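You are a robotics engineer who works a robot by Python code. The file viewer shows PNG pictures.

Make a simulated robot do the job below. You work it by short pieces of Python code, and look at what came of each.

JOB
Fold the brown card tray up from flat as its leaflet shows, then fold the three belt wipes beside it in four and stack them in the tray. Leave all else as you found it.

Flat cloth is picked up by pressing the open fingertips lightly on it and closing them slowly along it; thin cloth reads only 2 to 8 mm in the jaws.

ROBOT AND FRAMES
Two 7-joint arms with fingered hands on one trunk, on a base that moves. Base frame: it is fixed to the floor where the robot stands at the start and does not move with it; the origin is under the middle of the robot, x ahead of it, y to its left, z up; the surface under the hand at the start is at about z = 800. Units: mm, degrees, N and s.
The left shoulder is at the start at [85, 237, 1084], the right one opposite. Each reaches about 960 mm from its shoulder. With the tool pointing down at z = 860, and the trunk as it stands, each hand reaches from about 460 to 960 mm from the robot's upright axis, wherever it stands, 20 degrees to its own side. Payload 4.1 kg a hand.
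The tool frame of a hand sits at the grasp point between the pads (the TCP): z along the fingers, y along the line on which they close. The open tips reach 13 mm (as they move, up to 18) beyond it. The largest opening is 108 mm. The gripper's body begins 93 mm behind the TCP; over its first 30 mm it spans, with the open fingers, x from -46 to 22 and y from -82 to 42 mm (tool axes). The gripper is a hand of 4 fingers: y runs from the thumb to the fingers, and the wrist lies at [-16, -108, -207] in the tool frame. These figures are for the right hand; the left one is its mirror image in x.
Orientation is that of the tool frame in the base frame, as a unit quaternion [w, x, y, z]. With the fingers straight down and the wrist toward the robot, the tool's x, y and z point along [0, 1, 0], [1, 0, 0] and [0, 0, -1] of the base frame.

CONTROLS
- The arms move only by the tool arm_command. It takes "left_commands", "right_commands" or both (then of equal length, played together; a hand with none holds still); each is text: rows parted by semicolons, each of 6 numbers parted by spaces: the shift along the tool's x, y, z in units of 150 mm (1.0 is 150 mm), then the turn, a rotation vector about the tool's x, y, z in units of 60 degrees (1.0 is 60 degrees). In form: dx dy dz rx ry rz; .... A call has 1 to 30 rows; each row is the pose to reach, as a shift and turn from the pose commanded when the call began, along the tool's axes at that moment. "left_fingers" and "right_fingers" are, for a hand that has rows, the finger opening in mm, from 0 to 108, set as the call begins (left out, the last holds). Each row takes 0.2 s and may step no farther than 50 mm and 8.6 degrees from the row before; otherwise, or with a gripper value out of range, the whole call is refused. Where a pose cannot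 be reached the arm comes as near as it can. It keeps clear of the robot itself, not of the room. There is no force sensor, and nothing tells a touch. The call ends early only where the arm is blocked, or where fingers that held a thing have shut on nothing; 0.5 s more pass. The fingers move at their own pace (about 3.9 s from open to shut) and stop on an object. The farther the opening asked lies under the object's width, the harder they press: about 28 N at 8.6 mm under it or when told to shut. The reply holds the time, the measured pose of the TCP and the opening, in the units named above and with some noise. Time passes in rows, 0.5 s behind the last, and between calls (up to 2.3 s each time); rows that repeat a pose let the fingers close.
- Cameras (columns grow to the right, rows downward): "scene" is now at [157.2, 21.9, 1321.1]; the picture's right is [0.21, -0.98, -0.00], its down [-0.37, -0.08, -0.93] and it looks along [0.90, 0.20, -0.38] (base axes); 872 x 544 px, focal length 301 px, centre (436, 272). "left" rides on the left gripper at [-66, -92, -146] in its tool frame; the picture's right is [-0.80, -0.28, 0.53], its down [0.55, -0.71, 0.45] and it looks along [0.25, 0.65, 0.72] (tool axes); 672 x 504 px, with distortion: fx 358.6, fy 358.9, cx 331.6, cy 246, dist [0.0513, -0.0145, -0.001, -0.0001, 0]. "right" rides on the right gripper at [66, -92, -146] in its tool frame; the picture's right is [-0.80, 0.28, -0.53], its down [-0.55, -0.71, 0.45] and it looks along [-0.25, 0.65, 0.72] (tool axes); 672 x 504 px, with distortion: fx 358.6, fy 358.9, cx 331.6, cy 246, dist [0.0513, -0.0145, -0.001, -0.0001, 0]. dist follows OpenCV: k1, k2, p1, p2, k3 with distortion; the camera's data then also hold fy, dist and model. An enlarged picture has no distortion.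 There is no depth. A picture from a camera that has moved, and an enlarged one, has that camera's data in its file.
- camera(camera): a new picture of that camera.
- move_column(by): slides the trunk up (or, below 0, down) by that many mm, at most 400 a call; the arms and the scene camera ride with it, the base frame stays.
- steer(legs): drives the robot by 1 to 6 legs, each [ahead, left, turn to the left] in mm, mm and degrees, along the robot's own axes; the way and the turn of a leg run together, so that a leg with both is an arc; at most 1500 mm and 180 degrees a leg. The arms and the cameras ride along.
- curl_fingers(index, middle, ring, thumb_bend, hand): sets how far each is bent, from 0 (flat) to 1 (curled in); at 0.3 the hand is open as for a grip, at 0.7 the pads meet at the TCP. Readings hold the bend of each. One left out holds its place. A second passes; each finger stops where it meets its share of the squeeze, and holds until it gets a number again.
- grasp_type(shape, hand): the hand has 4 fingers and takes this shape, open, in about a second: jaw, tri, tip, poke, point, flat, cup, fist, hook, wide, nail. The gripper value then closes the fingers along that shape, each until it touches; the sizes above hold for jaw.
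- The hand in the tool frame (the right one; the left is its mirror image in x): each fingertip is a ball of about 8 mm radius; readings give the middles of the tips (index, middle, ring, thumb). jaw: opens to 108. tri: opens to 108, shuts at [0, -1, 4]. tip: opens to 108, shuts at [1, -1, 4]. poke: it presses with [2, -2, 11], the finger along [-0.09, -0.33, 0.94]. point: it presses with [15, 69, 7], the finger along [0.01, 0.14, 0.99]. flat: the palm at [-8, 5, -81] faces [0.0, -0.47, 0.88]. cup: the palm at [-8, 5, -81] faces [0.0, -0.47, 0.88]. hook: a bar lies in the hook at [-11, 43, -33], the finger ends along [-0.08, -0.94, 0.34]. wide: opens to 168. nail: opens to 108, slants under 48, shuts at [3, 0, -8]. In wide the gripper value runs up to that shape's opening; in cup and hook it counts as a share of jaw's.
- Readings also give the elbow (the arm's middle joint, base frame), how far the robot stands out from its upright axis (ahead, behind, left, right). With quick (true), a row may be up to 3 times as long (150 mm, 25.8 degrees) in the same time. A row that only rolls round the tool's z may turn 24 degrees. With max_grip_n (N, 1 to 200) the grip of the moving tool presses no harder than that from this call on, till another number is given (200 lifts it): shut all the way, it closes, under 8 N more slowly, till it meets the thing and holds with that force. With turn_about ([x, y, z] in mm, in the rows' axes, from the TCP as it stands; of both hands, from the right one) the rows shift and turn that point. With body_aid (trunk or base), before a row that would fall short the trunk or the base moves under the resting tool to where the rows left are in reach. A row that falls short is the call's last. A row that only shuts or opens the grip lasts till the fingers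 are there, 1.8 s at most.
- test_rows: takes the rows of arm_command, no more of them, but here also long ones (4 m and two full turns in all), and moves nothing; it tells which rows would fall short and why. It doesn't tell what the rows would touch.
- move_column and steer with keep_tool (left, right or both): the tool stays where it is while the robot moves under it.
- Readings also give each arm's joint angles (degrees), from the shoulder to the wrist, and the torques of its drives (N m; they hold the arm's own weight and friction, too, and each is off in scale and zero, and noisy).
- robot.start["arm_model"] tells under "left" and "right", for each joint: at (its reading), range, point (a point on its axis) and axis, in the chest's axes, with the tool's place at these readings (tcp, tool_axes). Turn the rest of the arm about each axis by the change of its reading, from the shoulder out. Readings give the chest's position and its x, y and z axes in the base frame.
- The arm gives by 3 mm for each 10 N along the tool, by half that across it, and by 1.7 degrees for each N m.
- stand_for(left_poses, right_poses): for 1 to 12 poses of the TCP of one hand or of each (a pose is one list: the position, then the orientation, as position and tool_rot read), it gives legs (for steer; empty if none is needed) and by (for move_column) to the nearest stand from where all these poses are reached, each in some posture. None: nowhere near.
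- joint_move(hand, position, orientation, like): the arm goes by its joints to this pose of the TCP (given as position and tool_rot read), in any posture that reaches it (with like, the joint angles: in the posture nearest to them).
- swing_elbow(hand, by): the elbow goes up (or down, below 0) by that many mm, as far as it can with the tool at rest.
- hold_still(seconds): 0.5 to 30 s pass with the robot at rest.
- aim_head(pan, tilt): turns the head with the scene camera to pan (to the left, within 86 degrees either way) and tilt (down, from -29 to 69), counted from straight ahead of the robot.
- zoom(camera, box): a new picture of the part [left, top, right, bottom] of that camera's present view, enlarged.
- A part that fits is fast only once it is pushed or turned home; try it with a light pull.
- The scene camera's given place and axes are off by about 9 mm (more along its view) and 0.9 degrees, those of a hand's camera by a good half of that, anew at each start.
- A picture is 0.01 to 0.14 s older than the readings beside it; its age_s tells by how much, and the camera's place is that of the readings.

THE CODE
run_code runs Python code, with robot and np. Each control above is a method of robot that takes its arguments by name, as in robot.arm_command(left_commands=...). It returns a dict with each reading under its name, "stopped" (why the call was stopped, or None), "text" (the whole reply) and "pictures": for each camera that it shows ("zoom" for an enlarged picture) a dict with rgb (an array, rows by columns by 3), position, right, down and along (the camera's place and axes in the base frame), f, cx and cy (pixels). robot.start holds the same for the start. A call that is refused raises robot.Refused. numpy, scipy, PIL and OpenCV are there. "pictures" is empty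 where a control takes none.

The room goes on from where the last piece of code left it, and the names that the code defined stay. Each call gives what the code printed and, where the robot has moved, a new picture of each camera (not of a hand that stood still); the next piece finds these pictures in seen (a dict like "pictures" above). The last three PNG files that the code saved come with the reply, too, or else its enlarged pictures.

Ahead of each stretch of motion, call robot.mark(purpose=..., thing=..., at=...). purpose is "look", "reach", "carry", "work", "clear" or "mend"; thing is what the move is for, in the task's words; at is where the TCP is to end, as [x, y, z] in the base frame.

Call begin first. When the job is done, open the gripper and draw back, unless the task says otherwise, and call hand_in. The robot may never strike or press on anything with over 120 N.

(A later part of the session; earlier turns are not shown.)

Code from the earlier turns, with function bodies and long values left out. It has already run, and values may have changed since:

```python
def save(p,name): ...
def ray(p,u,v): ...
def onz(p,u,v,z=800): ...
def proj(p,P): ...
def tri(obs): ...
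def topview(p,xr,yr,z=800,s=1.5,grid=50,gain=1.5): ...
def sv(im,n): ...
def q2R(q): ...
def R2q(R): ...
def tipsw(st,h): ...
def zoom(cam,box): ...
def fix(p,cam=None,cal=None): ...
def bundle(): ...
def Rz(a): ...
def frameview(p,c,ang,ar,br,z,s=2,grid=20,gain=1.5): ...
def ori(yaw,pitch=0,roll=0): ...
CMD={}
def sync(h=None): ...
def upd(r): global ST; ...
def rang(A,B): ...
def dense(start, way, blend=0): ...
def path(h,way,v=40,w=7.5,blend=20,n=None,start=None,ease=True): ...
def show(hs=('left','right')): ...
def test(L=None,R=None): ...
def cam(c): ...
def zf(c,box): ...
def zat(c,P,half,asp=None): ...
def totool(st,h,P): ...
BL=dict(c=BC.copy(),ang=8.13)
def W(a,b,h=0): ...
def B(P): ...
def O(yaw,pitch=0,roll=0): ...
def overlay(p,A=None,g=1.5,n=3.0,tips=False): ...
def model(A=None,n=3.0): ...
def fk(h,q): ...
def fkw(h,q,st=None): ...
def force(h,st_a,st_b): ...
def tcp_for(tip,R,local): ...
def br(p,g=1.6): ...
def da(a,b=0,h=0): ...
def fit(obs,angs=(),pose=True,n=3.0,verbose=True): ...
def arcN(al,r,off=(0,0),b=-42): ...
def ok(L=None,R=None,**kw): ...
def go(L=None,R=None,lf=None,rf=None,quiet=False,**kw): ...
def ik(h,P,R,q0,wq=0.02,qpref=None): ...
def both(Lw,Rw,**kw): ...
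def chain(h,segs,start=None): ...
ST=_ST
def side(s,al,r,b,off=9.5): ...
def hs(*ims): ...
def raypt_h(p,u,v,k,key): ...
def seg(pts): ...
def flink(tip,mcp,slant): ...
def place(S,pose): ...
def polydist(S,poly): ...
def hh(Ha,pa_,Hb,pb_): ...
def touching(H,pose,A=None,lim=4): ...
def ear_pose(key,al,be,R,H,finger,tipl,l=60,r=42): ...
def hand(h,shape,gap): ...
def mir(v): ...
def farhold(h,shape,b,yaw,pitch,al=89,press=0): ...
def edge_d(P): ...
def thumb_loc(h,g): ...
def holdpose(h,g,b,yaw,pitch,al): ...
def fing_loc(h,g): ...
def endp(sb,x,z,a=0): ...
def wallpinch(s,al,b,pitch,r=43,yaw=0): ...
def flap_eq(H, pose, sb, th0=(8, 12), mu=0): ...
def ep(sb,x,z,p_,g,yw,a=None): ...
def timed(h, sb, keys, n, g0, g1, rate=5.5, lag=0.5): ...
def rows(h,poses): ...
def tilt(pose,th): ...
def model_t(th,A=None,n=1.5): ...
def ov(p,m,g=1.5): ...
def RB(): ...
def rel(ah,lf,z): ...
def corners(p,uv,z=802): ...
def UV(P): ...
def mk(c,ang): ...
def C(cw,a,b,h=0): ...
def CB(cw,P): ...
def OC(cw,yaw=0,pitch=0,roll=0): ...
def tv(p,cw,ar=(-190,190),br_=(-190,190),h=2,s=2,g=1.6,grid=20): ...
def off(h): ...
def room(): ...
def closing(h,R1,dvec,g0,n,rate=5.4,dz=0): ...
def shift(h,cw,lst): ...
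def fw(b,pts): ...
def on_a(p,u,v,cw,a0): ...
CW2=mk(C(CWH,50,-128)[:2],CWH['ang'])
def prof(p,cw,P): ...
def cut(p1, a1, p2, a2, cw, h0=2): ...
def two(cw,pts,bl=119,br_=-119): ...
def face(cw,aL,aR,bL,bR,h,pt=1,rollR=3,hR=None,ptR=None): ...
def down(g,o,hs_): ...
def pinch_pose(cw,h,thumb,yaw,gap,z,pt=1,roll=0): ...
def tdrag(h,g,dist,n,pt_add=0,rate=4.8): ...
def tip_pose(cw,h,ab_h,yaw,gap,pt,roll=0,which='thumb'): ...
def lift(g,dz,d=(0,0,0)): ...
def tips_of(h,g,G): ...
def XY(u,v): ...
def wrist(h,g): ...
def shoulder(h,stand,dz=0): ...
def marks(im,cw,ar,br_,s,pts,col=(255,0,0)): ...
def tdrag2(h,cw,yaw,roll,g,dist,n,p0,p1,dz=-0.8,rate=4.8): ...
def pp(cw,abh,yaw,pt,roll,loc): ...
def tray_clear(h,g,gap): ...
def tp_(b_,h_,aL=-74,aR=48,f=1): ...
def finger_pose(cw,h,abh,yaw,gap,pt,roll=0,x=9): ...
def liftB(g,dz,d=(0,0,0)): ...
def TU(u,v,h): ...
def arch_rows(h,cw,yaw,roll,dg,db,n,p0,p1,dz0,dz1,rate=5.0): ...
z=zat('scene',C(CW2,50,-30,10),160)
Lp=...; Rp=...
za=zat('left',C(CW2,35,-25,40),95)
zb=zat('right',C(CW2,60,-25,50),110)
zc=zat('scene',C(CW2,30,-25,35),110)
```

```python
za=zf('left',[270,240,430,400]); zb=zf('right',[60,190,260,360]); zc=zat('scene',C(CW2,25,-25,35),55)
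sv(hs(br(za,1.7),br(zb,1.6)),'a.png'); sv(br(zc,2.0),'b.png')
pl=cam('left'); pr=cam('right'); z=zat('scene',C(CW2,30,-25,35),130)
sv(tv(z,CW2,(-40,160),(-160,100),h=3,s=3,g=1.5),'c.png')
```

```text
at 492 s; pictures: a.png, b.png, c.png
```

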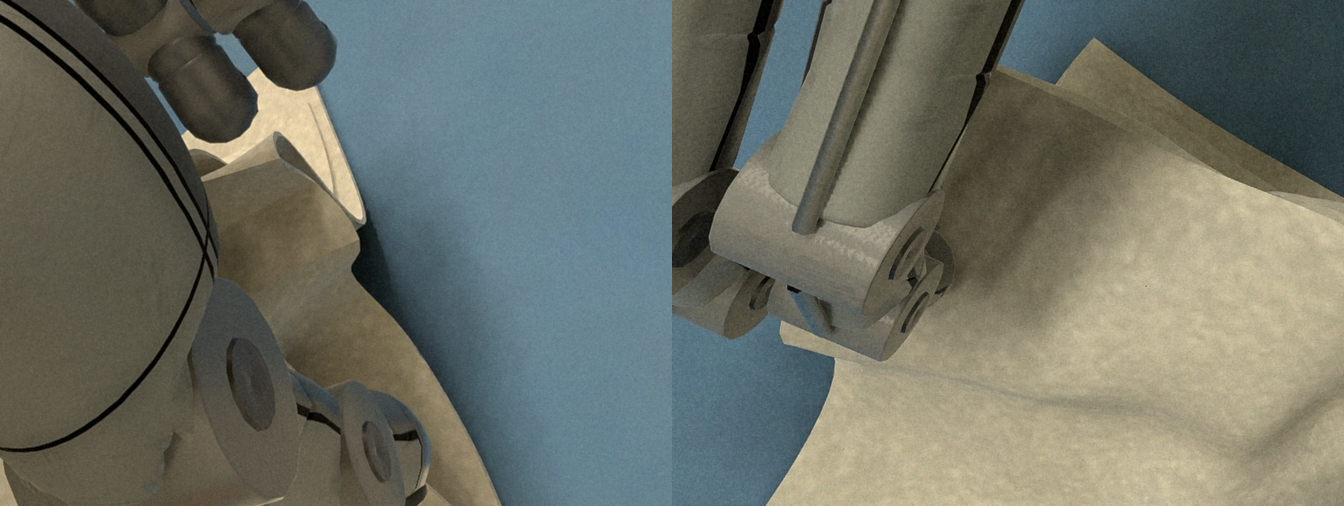

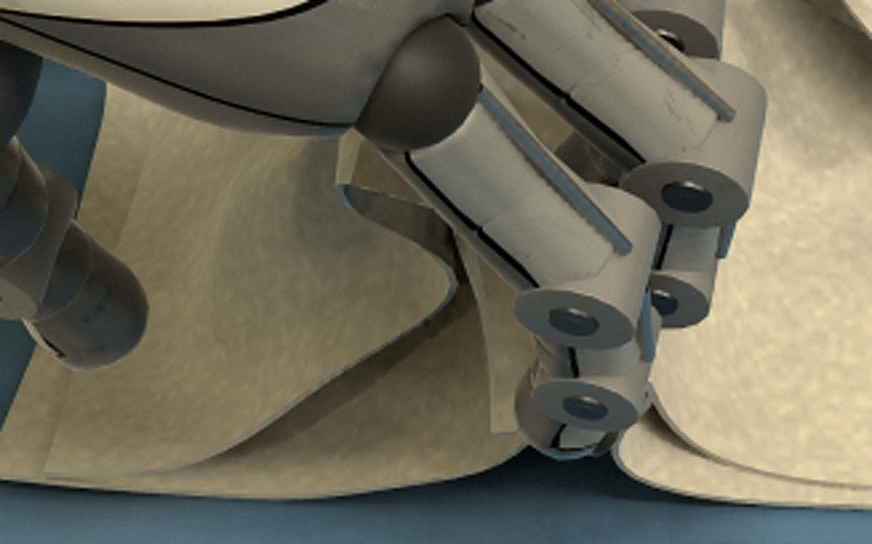

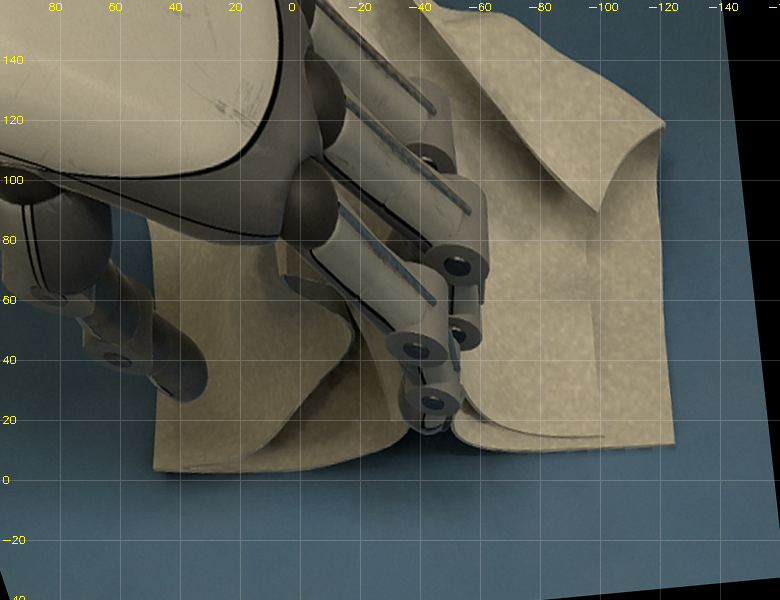

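```python
Lp,Rp=both([(C(CW2,-40,-15,100),OC(CW2,-88,1,18))],[(C(CW2,100,-36,152),OC(CW2,90,0,0))],v=12,w=4,blend=10)
print([round(hh(hand('left','jaw',56),a,hand('right','jaw',0),b)) for a,b in zip(Lp,Rp)])
go(L=Lp,R=Rp)
za=zat('left',C(CW2,45,-30,60),95); zb=zat('right',C(CW2,60,-30,70),110); zc=zat('scene',C(CW2,40,-30,60),120)
sv(hs(br(za,1.5),br(zb,1.4)),'a.png'); sv(br(zc,1.7),'b.png')
```

```text
[74, 82, 86, 90, 94, 96]
TEXT: ["left joints allow a turn about the tool's z of: [270.0, -130.0]", "right joints allow a turn about the tool's z of: [20.0, -30.0]"]
left pos [476.7 283.1 900.5] err [-0.2 -0.2  0.5] aerr 0.3 gap 55.7 q [93.0, 74.7, -131.2, 122.5, -2.4, 0.0, 50.8] elb [223.0, 572.0, 1315.0]
   tips [[-8.4, 36.2, 3.3], [10.2, 35.4, 3.4], [28.6, 36.4, 1.1], [4.3, -36.1, 3.4]] tq [16.8, 3.96, 7.01, 1.54, 0.05, 0.34, 0.09]
right pos [617.2 284.2 953.1] err [-1.2 -0.5  1.1] aerr 0.2 gap 0.0 q [92.7, 16.6, -85.4, 68.9, 114.1, -45.0, -29.3] elb [488.0, -119.0, 1241.0]
   tips [[9.1, 4.6, 4.9], [-10.9, 3.8, 6.5], [-27.8, 1.0, -0.2], [1.4, -8.5, 5.3]] tq [24.23, 7.11, 10.57, -0.59, -1.12, 0.31, 0.32]
at 494 s; pictures: scene, right, left, a.png, b.png
```

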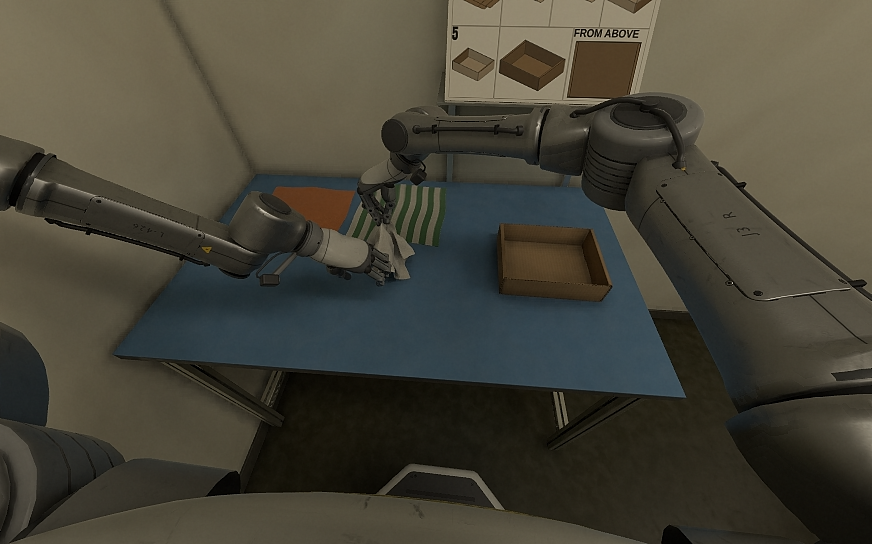

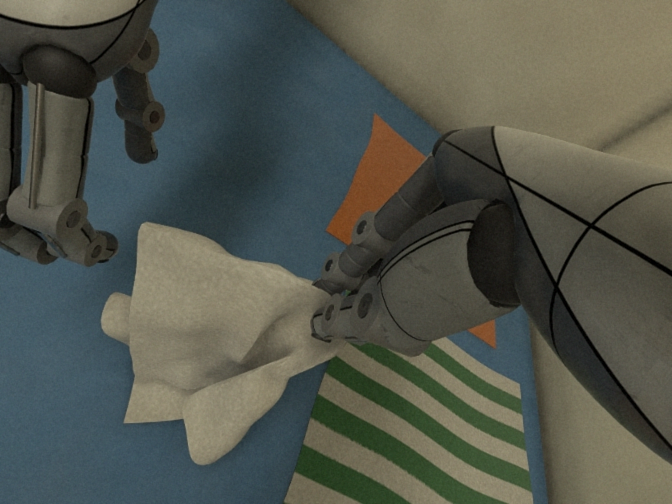

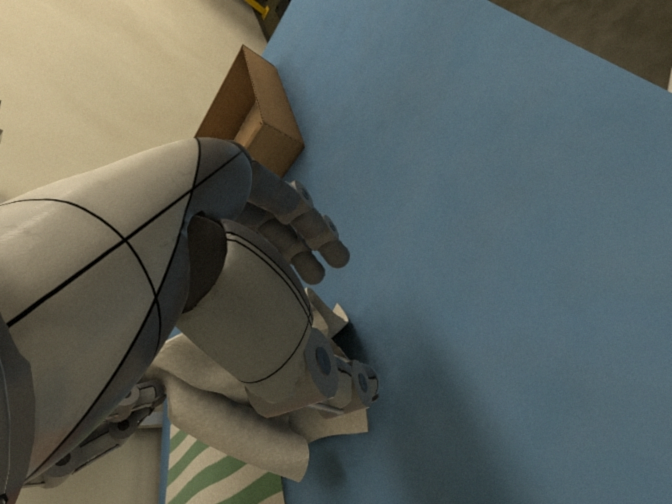

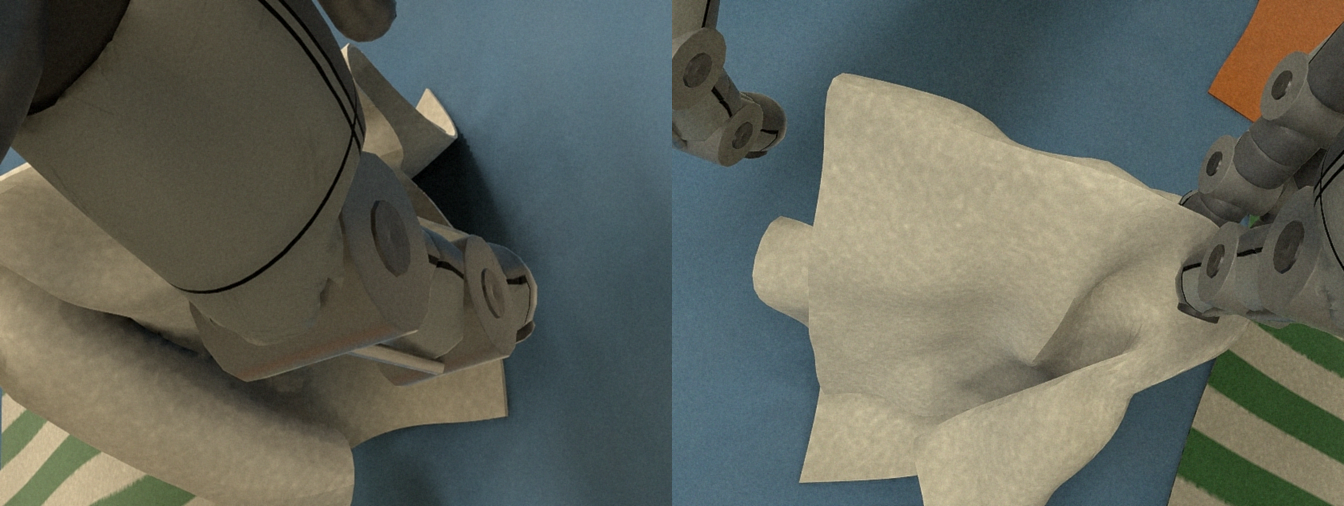

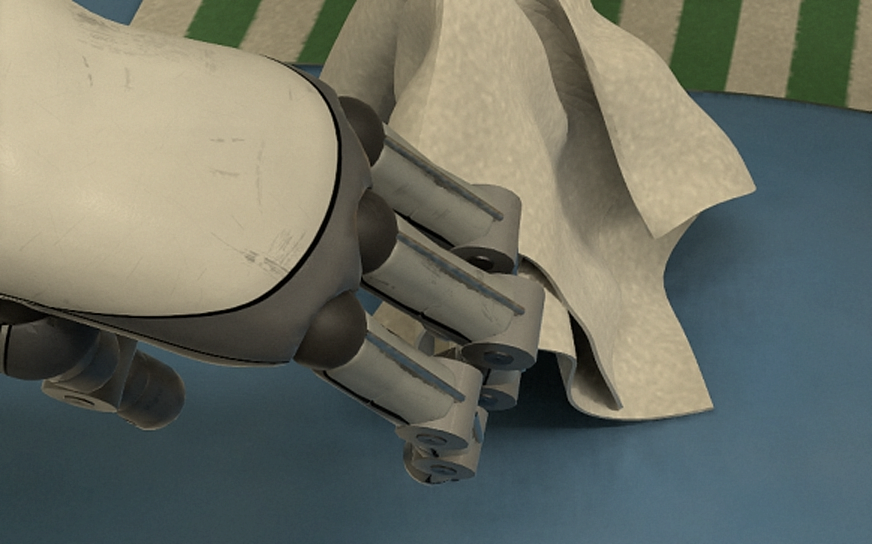

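```python
pr=cam('right'); pl=cam('left')
pin=tipsw(ST,'right')[[0,1,3]].T@np.array([.25,.25,.5]); print('pinch',CB(CW2,pin).round(0),'cam',CB(CW2,pr['position']).round(0))
def on_sphere(p,u,v,c,r):
    o,d=ray(p,u,v); d=d/np.linalg.norm(d); b=d@(o-c); q=b*b-((o-c)@(o-c)-r*r)
    return [CB(CW2,o+d*t)[0].round(0).tolist() for t in (-b-np.sqrt(q),-b+np.sqrt(q))] if q>0 else ('min',np.sqrt((o-c)@(o-c)-b*b).round())
for nm,uv,rs in [('top-left',(143,224),(112,125)),('top-mid',(134,285),(112,125)),('top-right',(130,345),(125,140)),('bot-lobe',(102,318),(130,142)),('BR',(123,423),(175,185))]:
    print(nm,[on_sphere(pr,*uv,pin,r_) for r_ in rs])
for nm,o in [('BR',[(zc,713,408),(pr,123,423)]),('botlobe',[(za,349,46),(pr,102,318)]),('crR',[(zc,756,190),(pr,200,463)])]:
    X,e=tri(o); print(nm,CB(CW2,X).round(0),e)
```

```text
pinch [[ 98. -38. 148.]] cam [[  32. -134.  300.]]
top-left [[[13.0, -82.0, 206.0], [-6.0, -29.0, 109.0]], [[17.0, -92.0, 225.0], [-10.0, -18.0, 89.0]]]
top-mid [[[21.0, -96.0, 204.0], [7.0, -50.0, 84.0]], [[23.0, -104.0, 223.0], [5.0, -43.0, 65.0]]]
top-right [[[29.0, -113.0, 220.0], [23.0, -71.0, 53.0]], [[30.0, -118.0, 240.0], [22.0, -66.0, 33.0]]]
bot-lobe [[[22.0, -112.0, 223.0], [3.0, -68.0, 64.0]], [[24.0, -117.0, 240.0], [1.0, -63.0, 47.0]]]
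BR [[[33.0, -131.0, 280.0], [47.0, -100.0, -8.0]], [[32.0, -133.0, 292.0], [48.0, -99.0, -20.0]]]
BR [[  47. -101.    1.]] [0.2, 0.2]
botlobe [[  4. -71.  75.]] [0.3, 0.3]
crR [[  95. -109.   43.]] [0.3, 0.3]
at 494 s; pictures: none, as the robot has not moved
```

```python
ptip=np.array([-1,-1,4.])
gL=pp(CW2,(12,-66,68),-74,0,52,ptip)
print((gL[1].T@Rz(CW2['ang'])).round(2))
pre=(gL[0]-gL[1][:,2]*38,gL[1])
Lp=path('left',[pre],v=14,w=6)
up1=pp(CW2,(-25,-45,150),-88,0,12,ptip)
print(len(Lp),CB(CW2,pre[0]).round(0),ok(Lp+[gL,up1]),hh(hand('left','jaw',44),gL,hand('right','jaw',0),CMD['right']))
print(CB(CW2,place(np.vstack(list(hand('left','jaw',44).values())),gL)[:,:3])[:,2].min())
```

```text
[[ 0.59  0.17  0.79]
 [ 0.28 -0.96  0.  ]
 [ 0.76  0.22 -0.62]]
8 [[-19. -76.  95.]] (True, ['every row is in reach']) 81.50659349666182
61.695913971146176
at 494 s; pictures: scene
```

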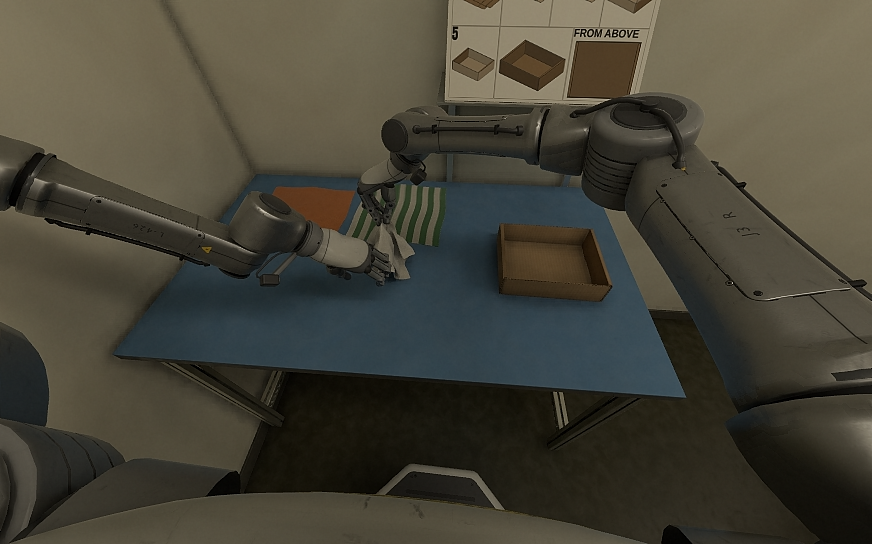

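```python
robot.mark(purpose='reach',thing='white belt wipe',at=gL[0].round().tolist())
upd(robot.grasp_type(shape='tip',hand='left')); show(['left'])
pre=(gL[0]-gL[1][:,2]*46,gL[1])
Lp=path('left',[pre],v=12,w=5); Lp=Lp+[Lp[-1]]*max(0,11-len(Lp))
go(L=Lp,lf=46); room()
pl=cam('left'); pr=cam('right'); za=zat('left',C(CW2,15,-60,70),80); zb=zat('right',C(CW2,15,-60,70),80); zc=zat('scene',C(CW2,20,-50,60),110)
sv(hs(br(za,1.6),br(zb,1.4)),'a.png'); sv(br(zc,1.7),'b.png')
```

```text
left pos [476.6 283.1 900.7] err [-0.3 -0.2  0.7] aerr 0.3 gap 103.7 q [93.0, 74.8, -131.2, 122.5, -2.4, 0.1, 50.8] elb [223.0, 572.0, 1315.0]
   tips [[-0.1, 59.9, 3.5], [10.0, -4.4, -46.3], [26.8, -8.5, -57.8], [6.9, -61.6, 2.7]] tq [16.62, 4.29, 7.26, 1.27, 0.06, 0.33, 0.12]
TEXT: ["left joints allow a turn about the tool's z of: [130.0, -180.0]"]
left pos [501.2 223.4 900.1] err [-0.4 -0.4  0.5] aerr 0.1 gap 44.4 q [71.9, 61.3, -117.2, 133.2, -24.5, -60.5, 50.6] elb [275.0, 550.0, 1196.0]
   tips [[0.1, 30.7, 3.4], [10.0, -4.3, -50.8], [26.1, -6.9, -60.4], [3.8, -32.0, 3.4]] tq [16.56, 6.73, 6.89, 4.96, -0.95, -0.24, 0.11]
elbows [[17.0, 973.0], [111.0, 277.0]] 1196.0 1241.0 stands out [730.0, 290.0, 580.0, 300.0]
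at 497 s; pictures: scene, left, a.png, b.png
```

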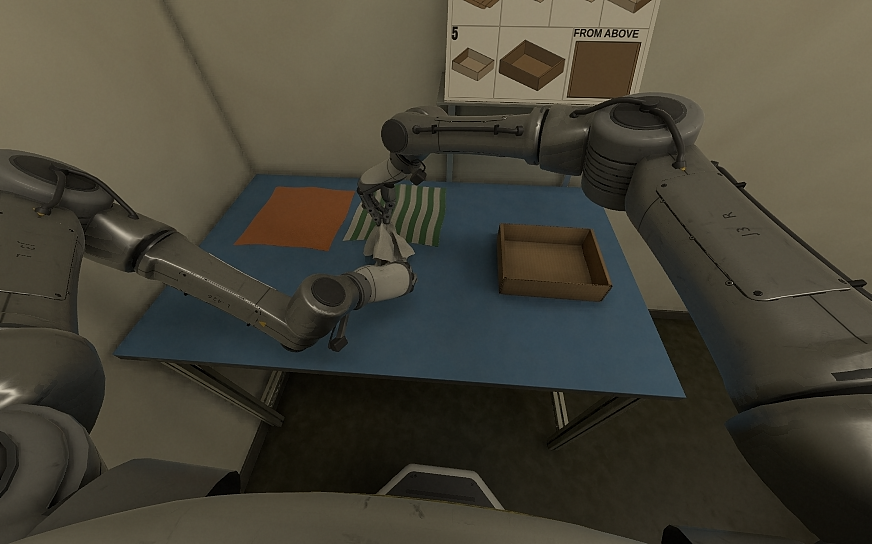

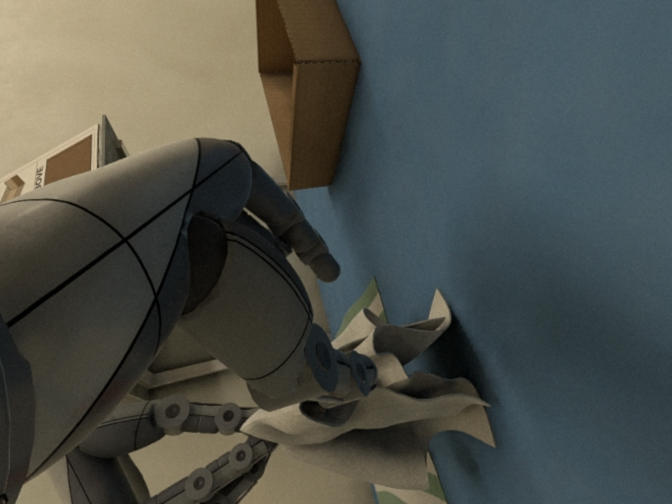

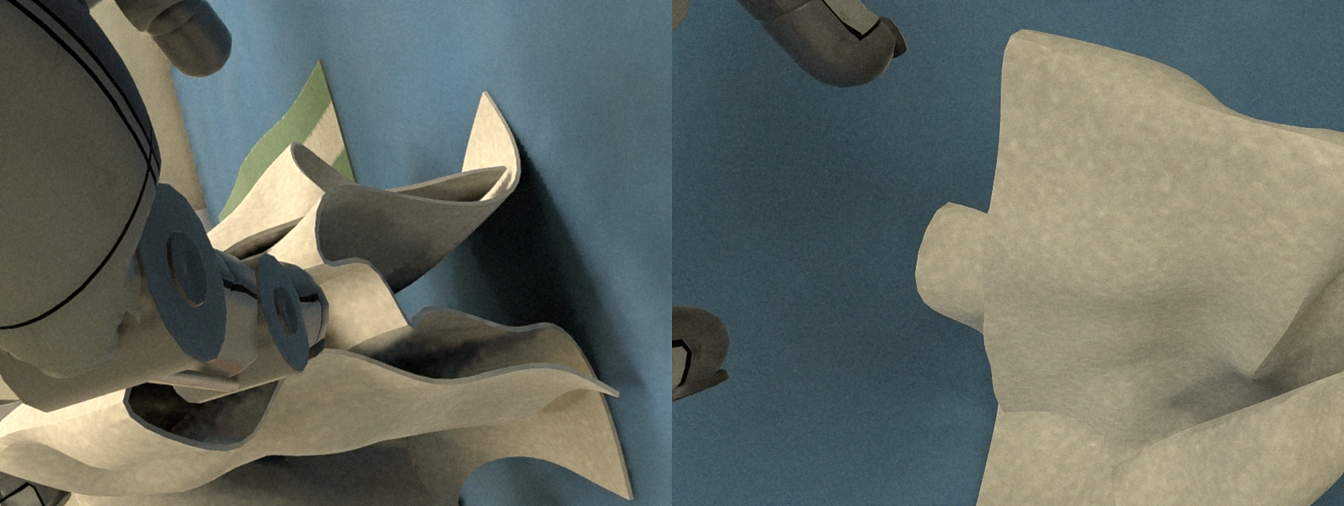

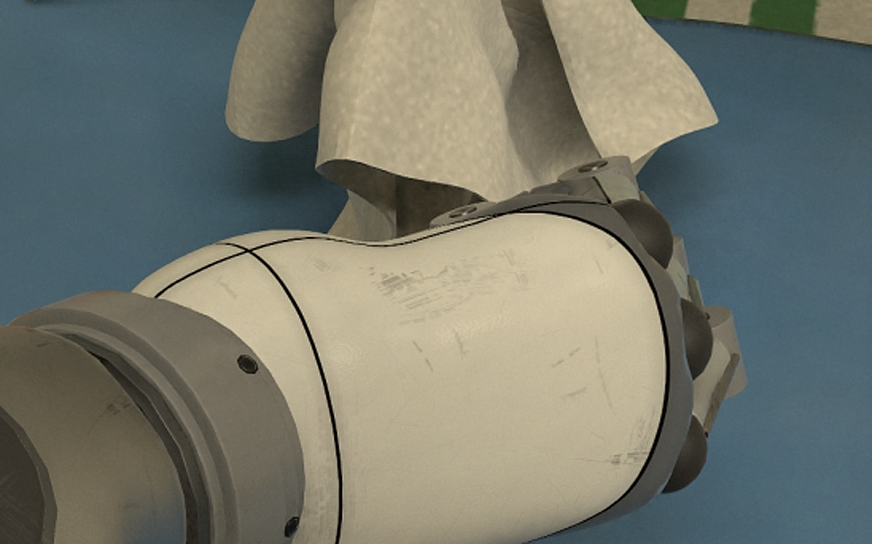

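```python
def curve_match(pa,A,pb,Bc,n=60):
    Bc=np.array(Bc,float); t=np.r_[0,np.cumsum(np.linalg.norm(np.diff(Bc,axis=0),axis=1))]; s_=np.linspace(0,t[-1],n); Bd=np.c_[np.interp(s_,t,Bc[:,0]),np.interp(s_,t,Bc[:,1])]
    for a_ in A:
        rs=[tri([(pa,*a_),(pb,*b_)]) for b_ in Bd]; i=int(np.argmin([r_[1][0] for r_ in rs])); print(a_,Bd[i].round(0),CB(CW2,rs[i][0]).round(0),rs[i][1])
curve_match(za,[(330,188),(320,205),(317,235),(325,262),(370,260)],zb,[(316,212),(276,203),(255,230),(245,265),(250,295),(280,318),(310,330)])
curve_match(za,[(125,398),(165,435),(205,447)],zb,[(400,45),(350,30),(335,45),(328,120),(316,212),(312,330),(328,405)])
for nm,uv in [('BR',(485,92)),('neckR',(520,180)),('BL',(632,498)),('bl1',(600,390)),('bl2',(560,325))]: print(nm,CB(CW2,onz(za,*uv,802)).round(0))
```

```text
(330, 188) [251. 296.] [[  9. -75.  69.]] [0.1, 0.1]
(320, 205) [245. 265.] [[  4. -71.  74.]] [0.1, 0.1]
(317, 235) [257. 227.] [[  1. -64.  78.]] [0.0, 0.0]
(325, 262) [275. 205.] [[  1. -58.  78.]] [0.0, 0.0]
(370, 260) [272. 208.] [[ -0. -55.  69.]] [0.2, 0.2]
(125, 398) [335.  46.] [[ -2. -42. 127.]] [0.1, 0.1]
(165, 435) [358.  32.] [[ -2. -33. 121.]] [0.0, 0.0]
(205, 447) [365.  34.] [[ -2. -29. 114.]] [0.1, 0.1]
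BR [[ 41. -99.   2.]]
neckR [[ 42. -72.   2.]]
BL [[51. 10.  2.]]
bl1 [[ 45. -15.   2.]]
bl2 [[ 52. -33.   2.]]
at 497 s; pictures: none, as the robot has not moved
```

```python
gL=pp(CW2,(9,-61.5,73.5),-76,24,50,ptip); oL=off('left')
Lp=path('left',[(gL[0]-gL[1][:,2]*24-oL,gL[1]),(gL[0]-oL,gL[1])],v=9,w=5,blend=8)
print(len(Lp),ok(Lp))
go(L=Lp,lf=36,quiet=True); print(CB(CW2,tipsw(ST,'left')).round(0).tolist())
za=zat('left',C(CW2,10,-62,72),55); zb=zat('right',C(CW2,10,-62,72),55)
sv(hs(br(za,1.6),br(zb,1.4)),'a.png')
```

```text
9 (True, ['every row is in reach'])
TEXT: ["left joints allow a turn about the tool's z of: [80.0, -200.0]"]
[[16.0, -83.0, 85.0], [-30.0, -50.0, 111.0], [-29.0, -38.0, 127.0], [4.0, -36.0, 66.0]]
at 500 s; pictures: scene, left, a.png
```

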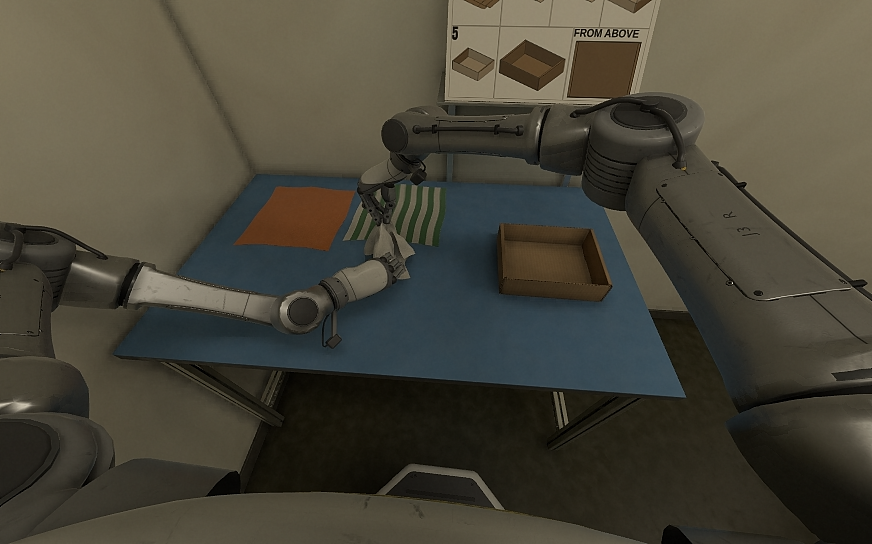

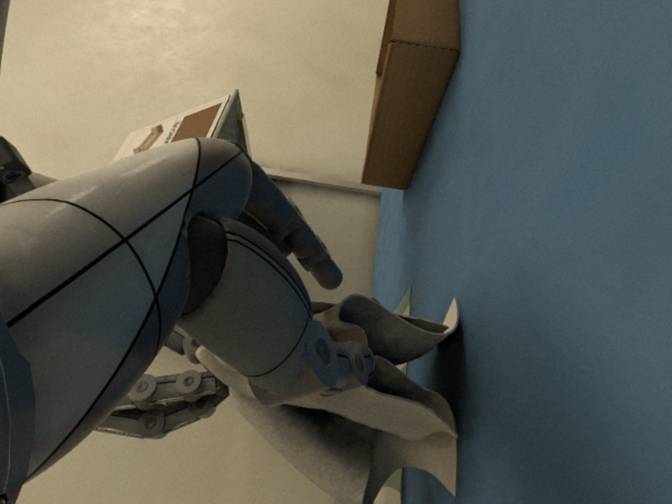

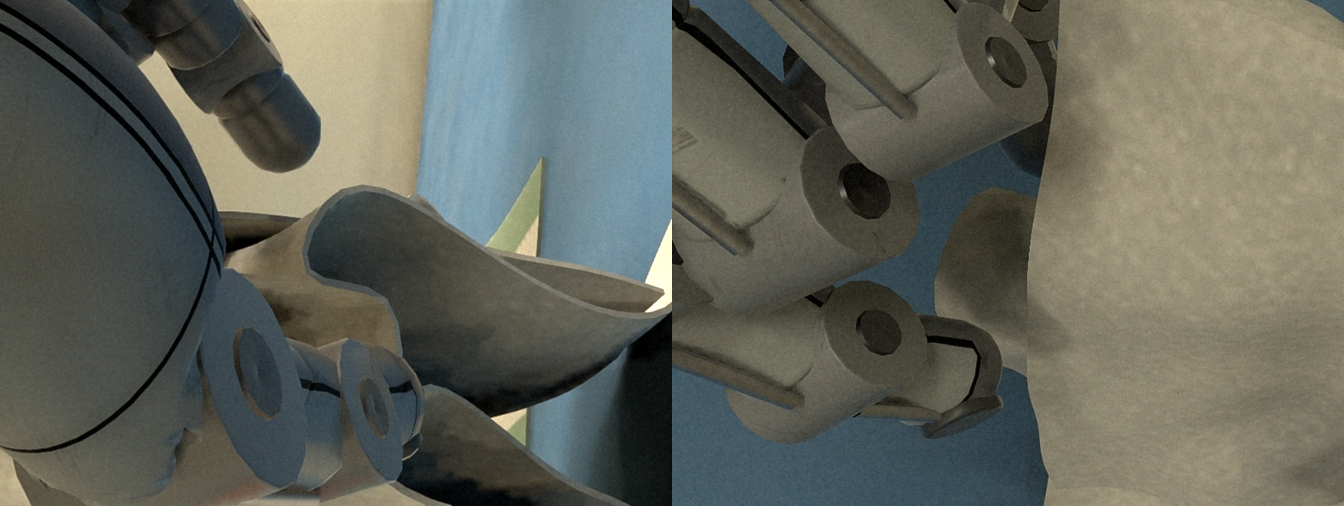

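```python
g=CMD['left']; d=g[1][:,2]*3-g[1][:,0]*1.5
go(L=[(g[0]+d*min(1,i/2),g[1]) for i in range(1,9)],lf=0,max_grip_n=16)
za=zat('left',C(CW2,10,-62,72),55); zb=zat('right',C(CW2,10,-62,72),55)
sv(hs(br(za,1.6),br(zb,1.4)),'a.png')
```

```text
TEXT: ["left joints allow a turn about the tool's z of: [80.0, -200.0]"]
left pos [531.9 244.1 874.4] err [-0.4 -0.4  0.8] aerr 0.3 gap 0.0 q [54.8, 66.7, -101.3, 114.2, -63.6, -41.0, 90.0] elb [210.0, 582.0, 1144.0]
   tips [[-2.3, 6.3, 4.6], [9.8, -3.6, -51.6], [26.6, -8.4, -59.4], [-0.9, -10.7, 4.4]] tq [15.49, 9.54, 7.76, 4.35, 0.01, -0.7, 0.13]
at 502 s; pictures: scene, left, a.png
```

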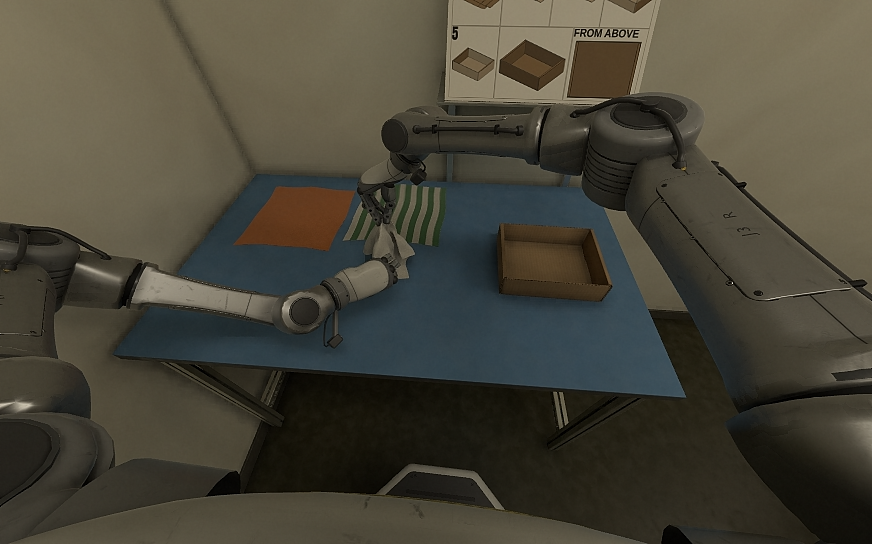

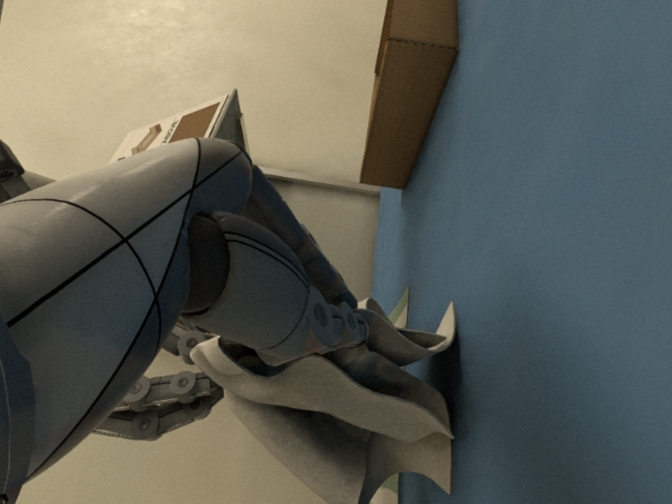

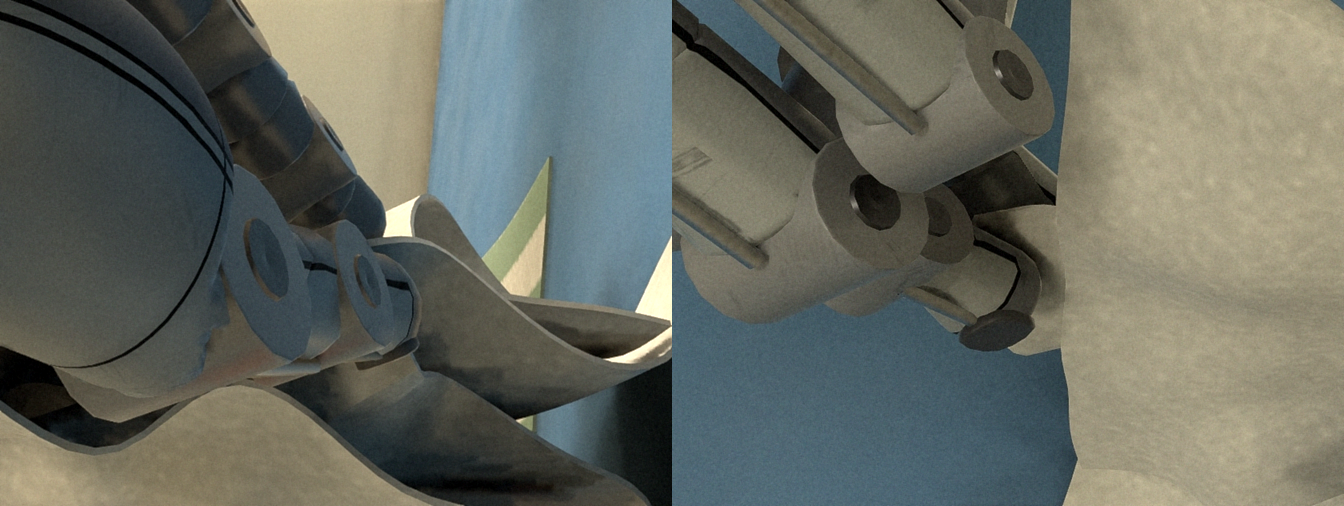

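```python
ptip=np.array([-1.5,-2,4.5]); locR=np.array([0.3,-2,5.5])
Lw=[pp(CW2,(-8,-46,104),-84,10,36,ptip),pp(CW2,(-22,-38,145),-89,2,16,ptip),pp(CW2,(-26,-38,172),-90,0,4,ptip)]
Rw=[pp(CW2,(98,-38,172),90,0,0,locR)]
Lp,Rp=both(Lw,Rw,v=14,w=5,blend=15)
pl_=[a[0]+a[1]@ptip for a in Lp]; pr_=[b[0]+b[1]@locR for b in Rp]; print([round(float(np.linalg.norm(x-y))) for x,y in zip(pl_,pr_)])
robot.mark(purpose='carry',thing='white belt wipe',at=Lw[-1][0].round().tolist())
go(L=Lp,R=Rp); room()
pl=cam('left'); pr=cam('right'); za=zat('left',C(CW2,30,-38,110),130); zb=zat('right',C(CW2,35,-38,110),120); zc=zat('scene',C(CW2,35,-38,105),130)
sv(hs(br(za,1.6),br(zb,1.4)),'a.png'); sv(br(zc,1.7),'b.png')
```

```text
[119, 119, 119, 119, 119, 119, 119, 120, 121, 122, 123, 123, 124]
TEXT: ["left joints allow a turn about the tool's z of: [80.0, -30.0]", "right joints allow a turn about the tool's z of: [20.0, -30.0]"]
left pos [495.5 260.5 977.7] err [-0.3 -0.6  1.1] aerr 0.1 gap 0.0 q [100.8, 71.2, -123.3, 107.7, -29.5, 30.6, 95.9] elb [245.0, 548.0, 1349.0]
   tips [[-2.3, 6.3, 4.6], [9.2, -2.8, -62.4], [26.7, -4.3, -70.6], [-0.7, -9.2, 5.2]] tq [18.32, 3.26, 8.79, -0.26, 1.06, 0.05, 0.1]
right pos [615.4 284.  979. ] err [-1.4 -0.5  1.5] aerr 0.2 gap 0.0 q [94.4, 17.9, -84.1, 70.5, 114.3, -46.4, -27.7] elb [488.0, -124.0, 1255.0]
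   tips [[9.1, 4.6, 4.9], [-10.9, 3.8, 6.5], [-27.8, 1.0, -0.2], [1.4, -8.5, 5.3]] tq [24.46, 7.89, 10.29, -0.66, -1.41, 0.45, 0.18]
elbows [[-13.0, 976.0], [110.0, 272.0]] 1349.0 1255.0 stands out [730.0, 290.0, 590.0, 300.0]
at 506 s; pictures: scene, right, left, a.png, b.png
```

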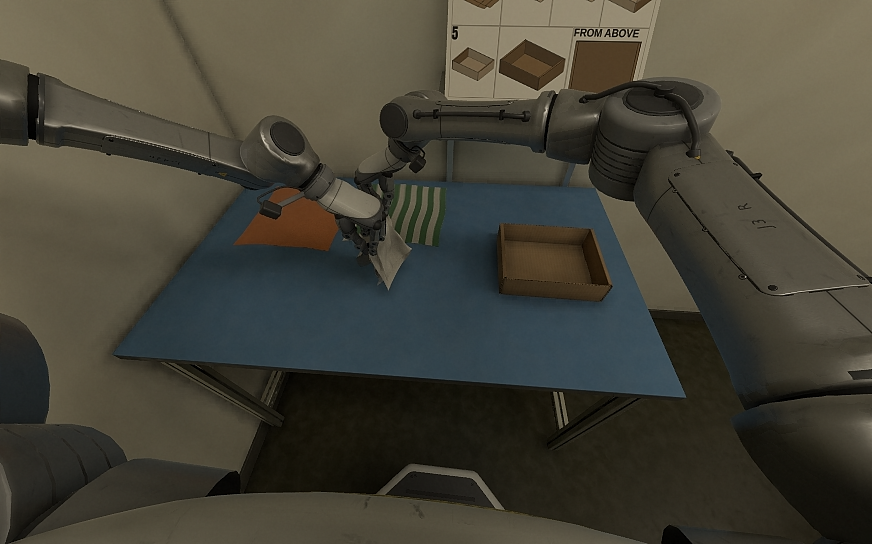

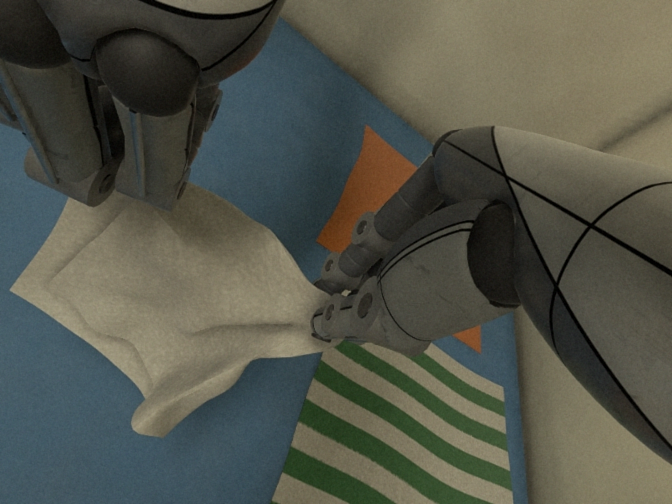

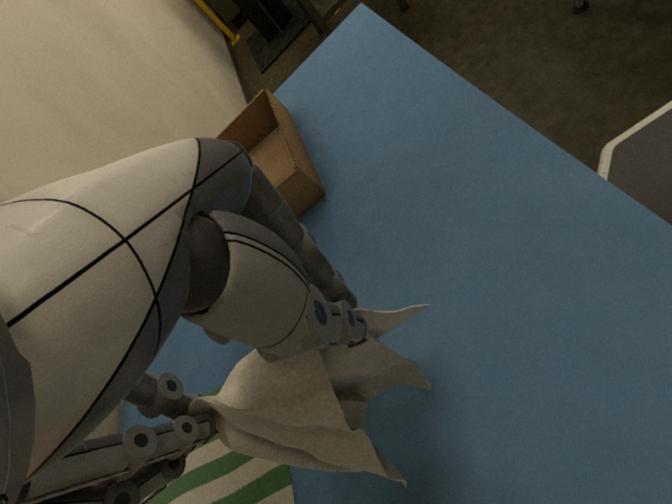

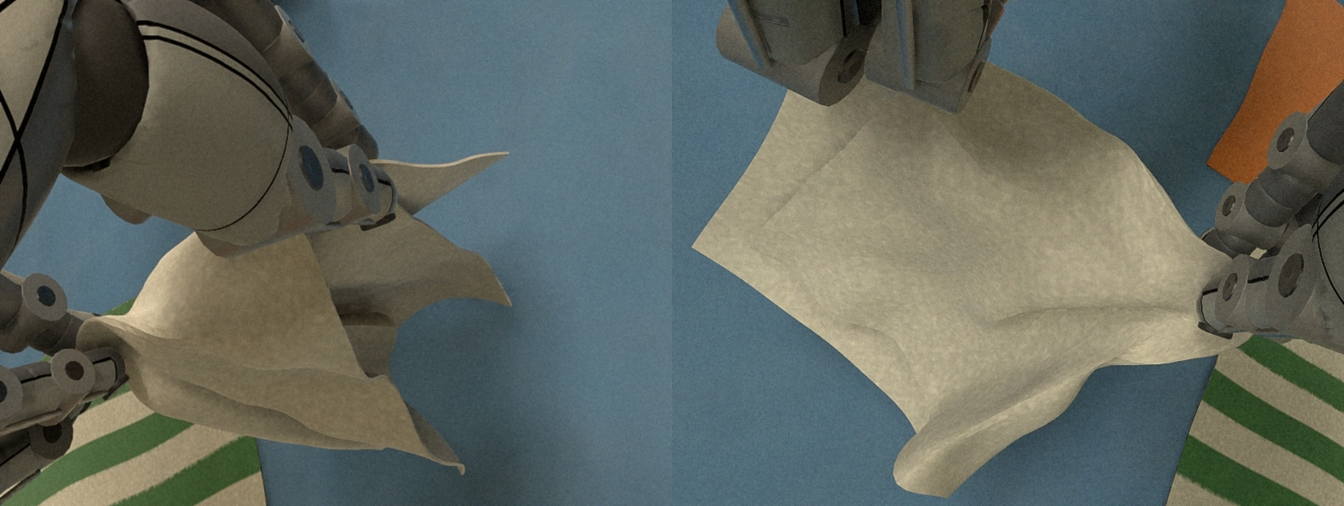

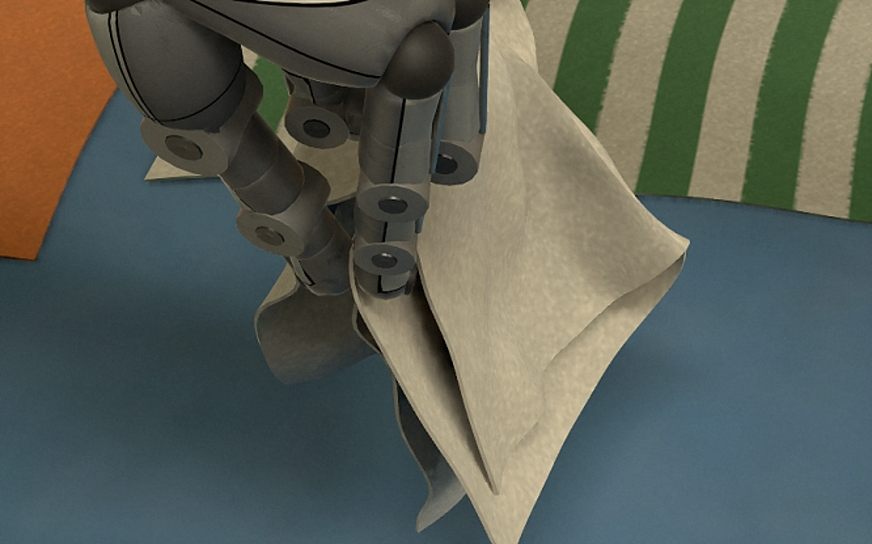

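```python
for nm,o in [('BR',[(za,510,153),(zb,21,247)]),('BL',[(za,511,306),(zc,418,530)]),('TR',[(zc,497,492),(zb,93,228)]),('TL',[(za,463,470),(zc,285,383)]),('crR',[(zc,688,243),(zb,276,496)])]:
    X,e=tri(o); print(nm,CB(CW2,X).round(0),e,'to L',np.linalg.norm(X-C(CW2,-26,-38,172)).round(0),'to R',np.linalg.norm(X-C(CW2,98,-38,172)).round(0))
def tp_(b_,h_,aL=-68,aR=56,rollR=-3): return pp(BL,(aL,b_,h_),-90,0,2,ptip),pp(BL,(aR,b_,h_),90,0,rollR,locR)
for b_,h_ in [(0,62),(-50,22)]:
    a,b=tp_(b_,h_); print(tray_clear('left',a,8),tray_clear('right',b,8))
W_=[tp_(b_,h_) for b_,h_ in [(300,150),(190,124),(120,114),(60,98),(0,64),(-50,22)]]
print(ok([w[0] for w in W_],[w[1] for w in W_]))
```

```text
BR [[-48. -70.  70.]] [0.2, 0.2] to L 109.0 to R 181.0
BL [[ -6. -29.  30.]] [0.5, 0.5] to L 144.0 to R 177.0
TR [[-31. -63.  88.]] [3.5, 3.5] to L 88.0 to R 156.0
TL [[36. 21. 47.]] [0.1, 0.1] to L 151.0 to R 152.0
crR [[  63. -108.   96.]] [0.6, 0.6] to L 136.0 to R 109.0
{'near': 11, 'far': 126, 'left': 88, 'right': 74, 'floor': 54} {'near': 133, 'far': 3, 'left': 74, 'right': 88, 'floor': 55}
{'near': 8, 'far': 125, 'left': 111, 'right': 20, 'floor': 14} {'near': 112, 'far': 3, 'left': 120, 'right': 29, 'floor': 15}
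(True, ['every row is in reach'])
at 506 s; pictures: scene
```

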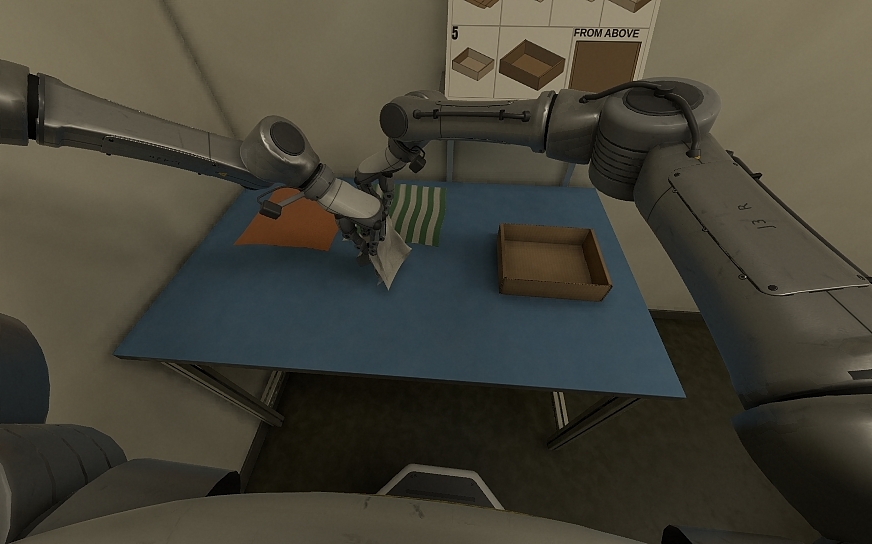

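```python
def tp2(b_,h_,pR,pL,aL=-70,aR=53,rollR=-3,rollL=2): return pp(BL,(aL,b_,h_),-90,pL,rollL,ptip),pp(BL,(aR,b_,h_),90,pR,rollR,locR)
def htip(h):
    H=hand(h,'jaw',0); return H
print({k:len(v) for k,v in hand('right','jaw',0).items()})
plan=[(300,160,28,-16),(200,138,46,-26),(130,122,50,-30),(72,106,50,-30),(20,80,40,-22),(-18,52,26,-12),(-40,30,14,-5),(-46,21,10,-2)]
for p_ in plan:
    a,b=tp2(*p_); print(p_,tray_clear('left',a,4),tray_clear('right',b,4),round(hh(hand('left','jaw',4),a,hand('right','jaw',4),b)),CB(BL,wrist('right',b)).round(0))
W_=[tp2(*p_) for p_ in plan]; print(ok([w[0] for w in W_],[w[1] for w in W_]))
```

```text
{'index': 23, 'middle': 24, 'ring': 23, 'thumb': 20, 'body': 69}
(300, 160, 28, -16) {'near': 165, 'far': 212, 'left': 163, 'right': 381, 'floor': 149} {'near': 174, 'far': 175, 'left': 160, 'right': 249, 'floor': 150} 57 [[ 58. 106. 298.]]
(200, 138, 46, -26) {'near': 73, 'far': 150, 'left': 70, 'right': 267, 'floor': 123} {'near': 106, 'far': 88, 'left': 79, 'right': 97, 'floor': 125} 59 [[ 58. -27. 210.]]
(130, 122, 50, -30) {'near': 42, 'far': 137, 'left': 39, 'right': 193, 'floor': 105} {'near': 83, 'far': 57, 'left': 42, 'right': 56, 'floor': 109} 59 [[  58. -101.  178.]]
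(72, 106, 50, -30) {'near': 27, 'far': 132, 'left': 49, 'right': 136, 'floor': 89} {'near': 71, 'far': 46, 'left': 52, 'right': 39, 'floor': 93} 59 [[  58. -159.  162.]]
(20, 80, 40, -22) {'near': 11, 'far': 128, 'left': 81, 'right': 86, 'floor': 67} {'near': 80, 'far': 22, 'left': 77, 'right': 51, 'floor': 68} 58 [[  58. -198.  175.]]
(-18, 52, 26, -12) {'near': 8, 'far': 127, 'left': 112, 'right': 49, 'floor': 42} {'near': 96, 'far': 6, 'left': 101, 'right': 41, 'floor': 42} 58 [[  58. -207.  197.]]
(-40, 30, 14, -5) {'near': 7, 'far': 127, 'left': 124, 'right': 28, 'floor': 21} {'near': 101, 'far': 6, 'left': 119, 'right': 26, 'floor': 22} 57 [[  58. -194.  211.]]
(-46, 21, 10, -2) {'near': 6, 'far': 126, 'left': 114, 'right': 23, 'floor': 13} {'near': 100, 'far': 6, 'left': 124, 'right': 21, 'floor': 14} 57 [[  58. -187.  212.]]
(True, ['every row is in reach'])
at 506 s; pictures: scene
```

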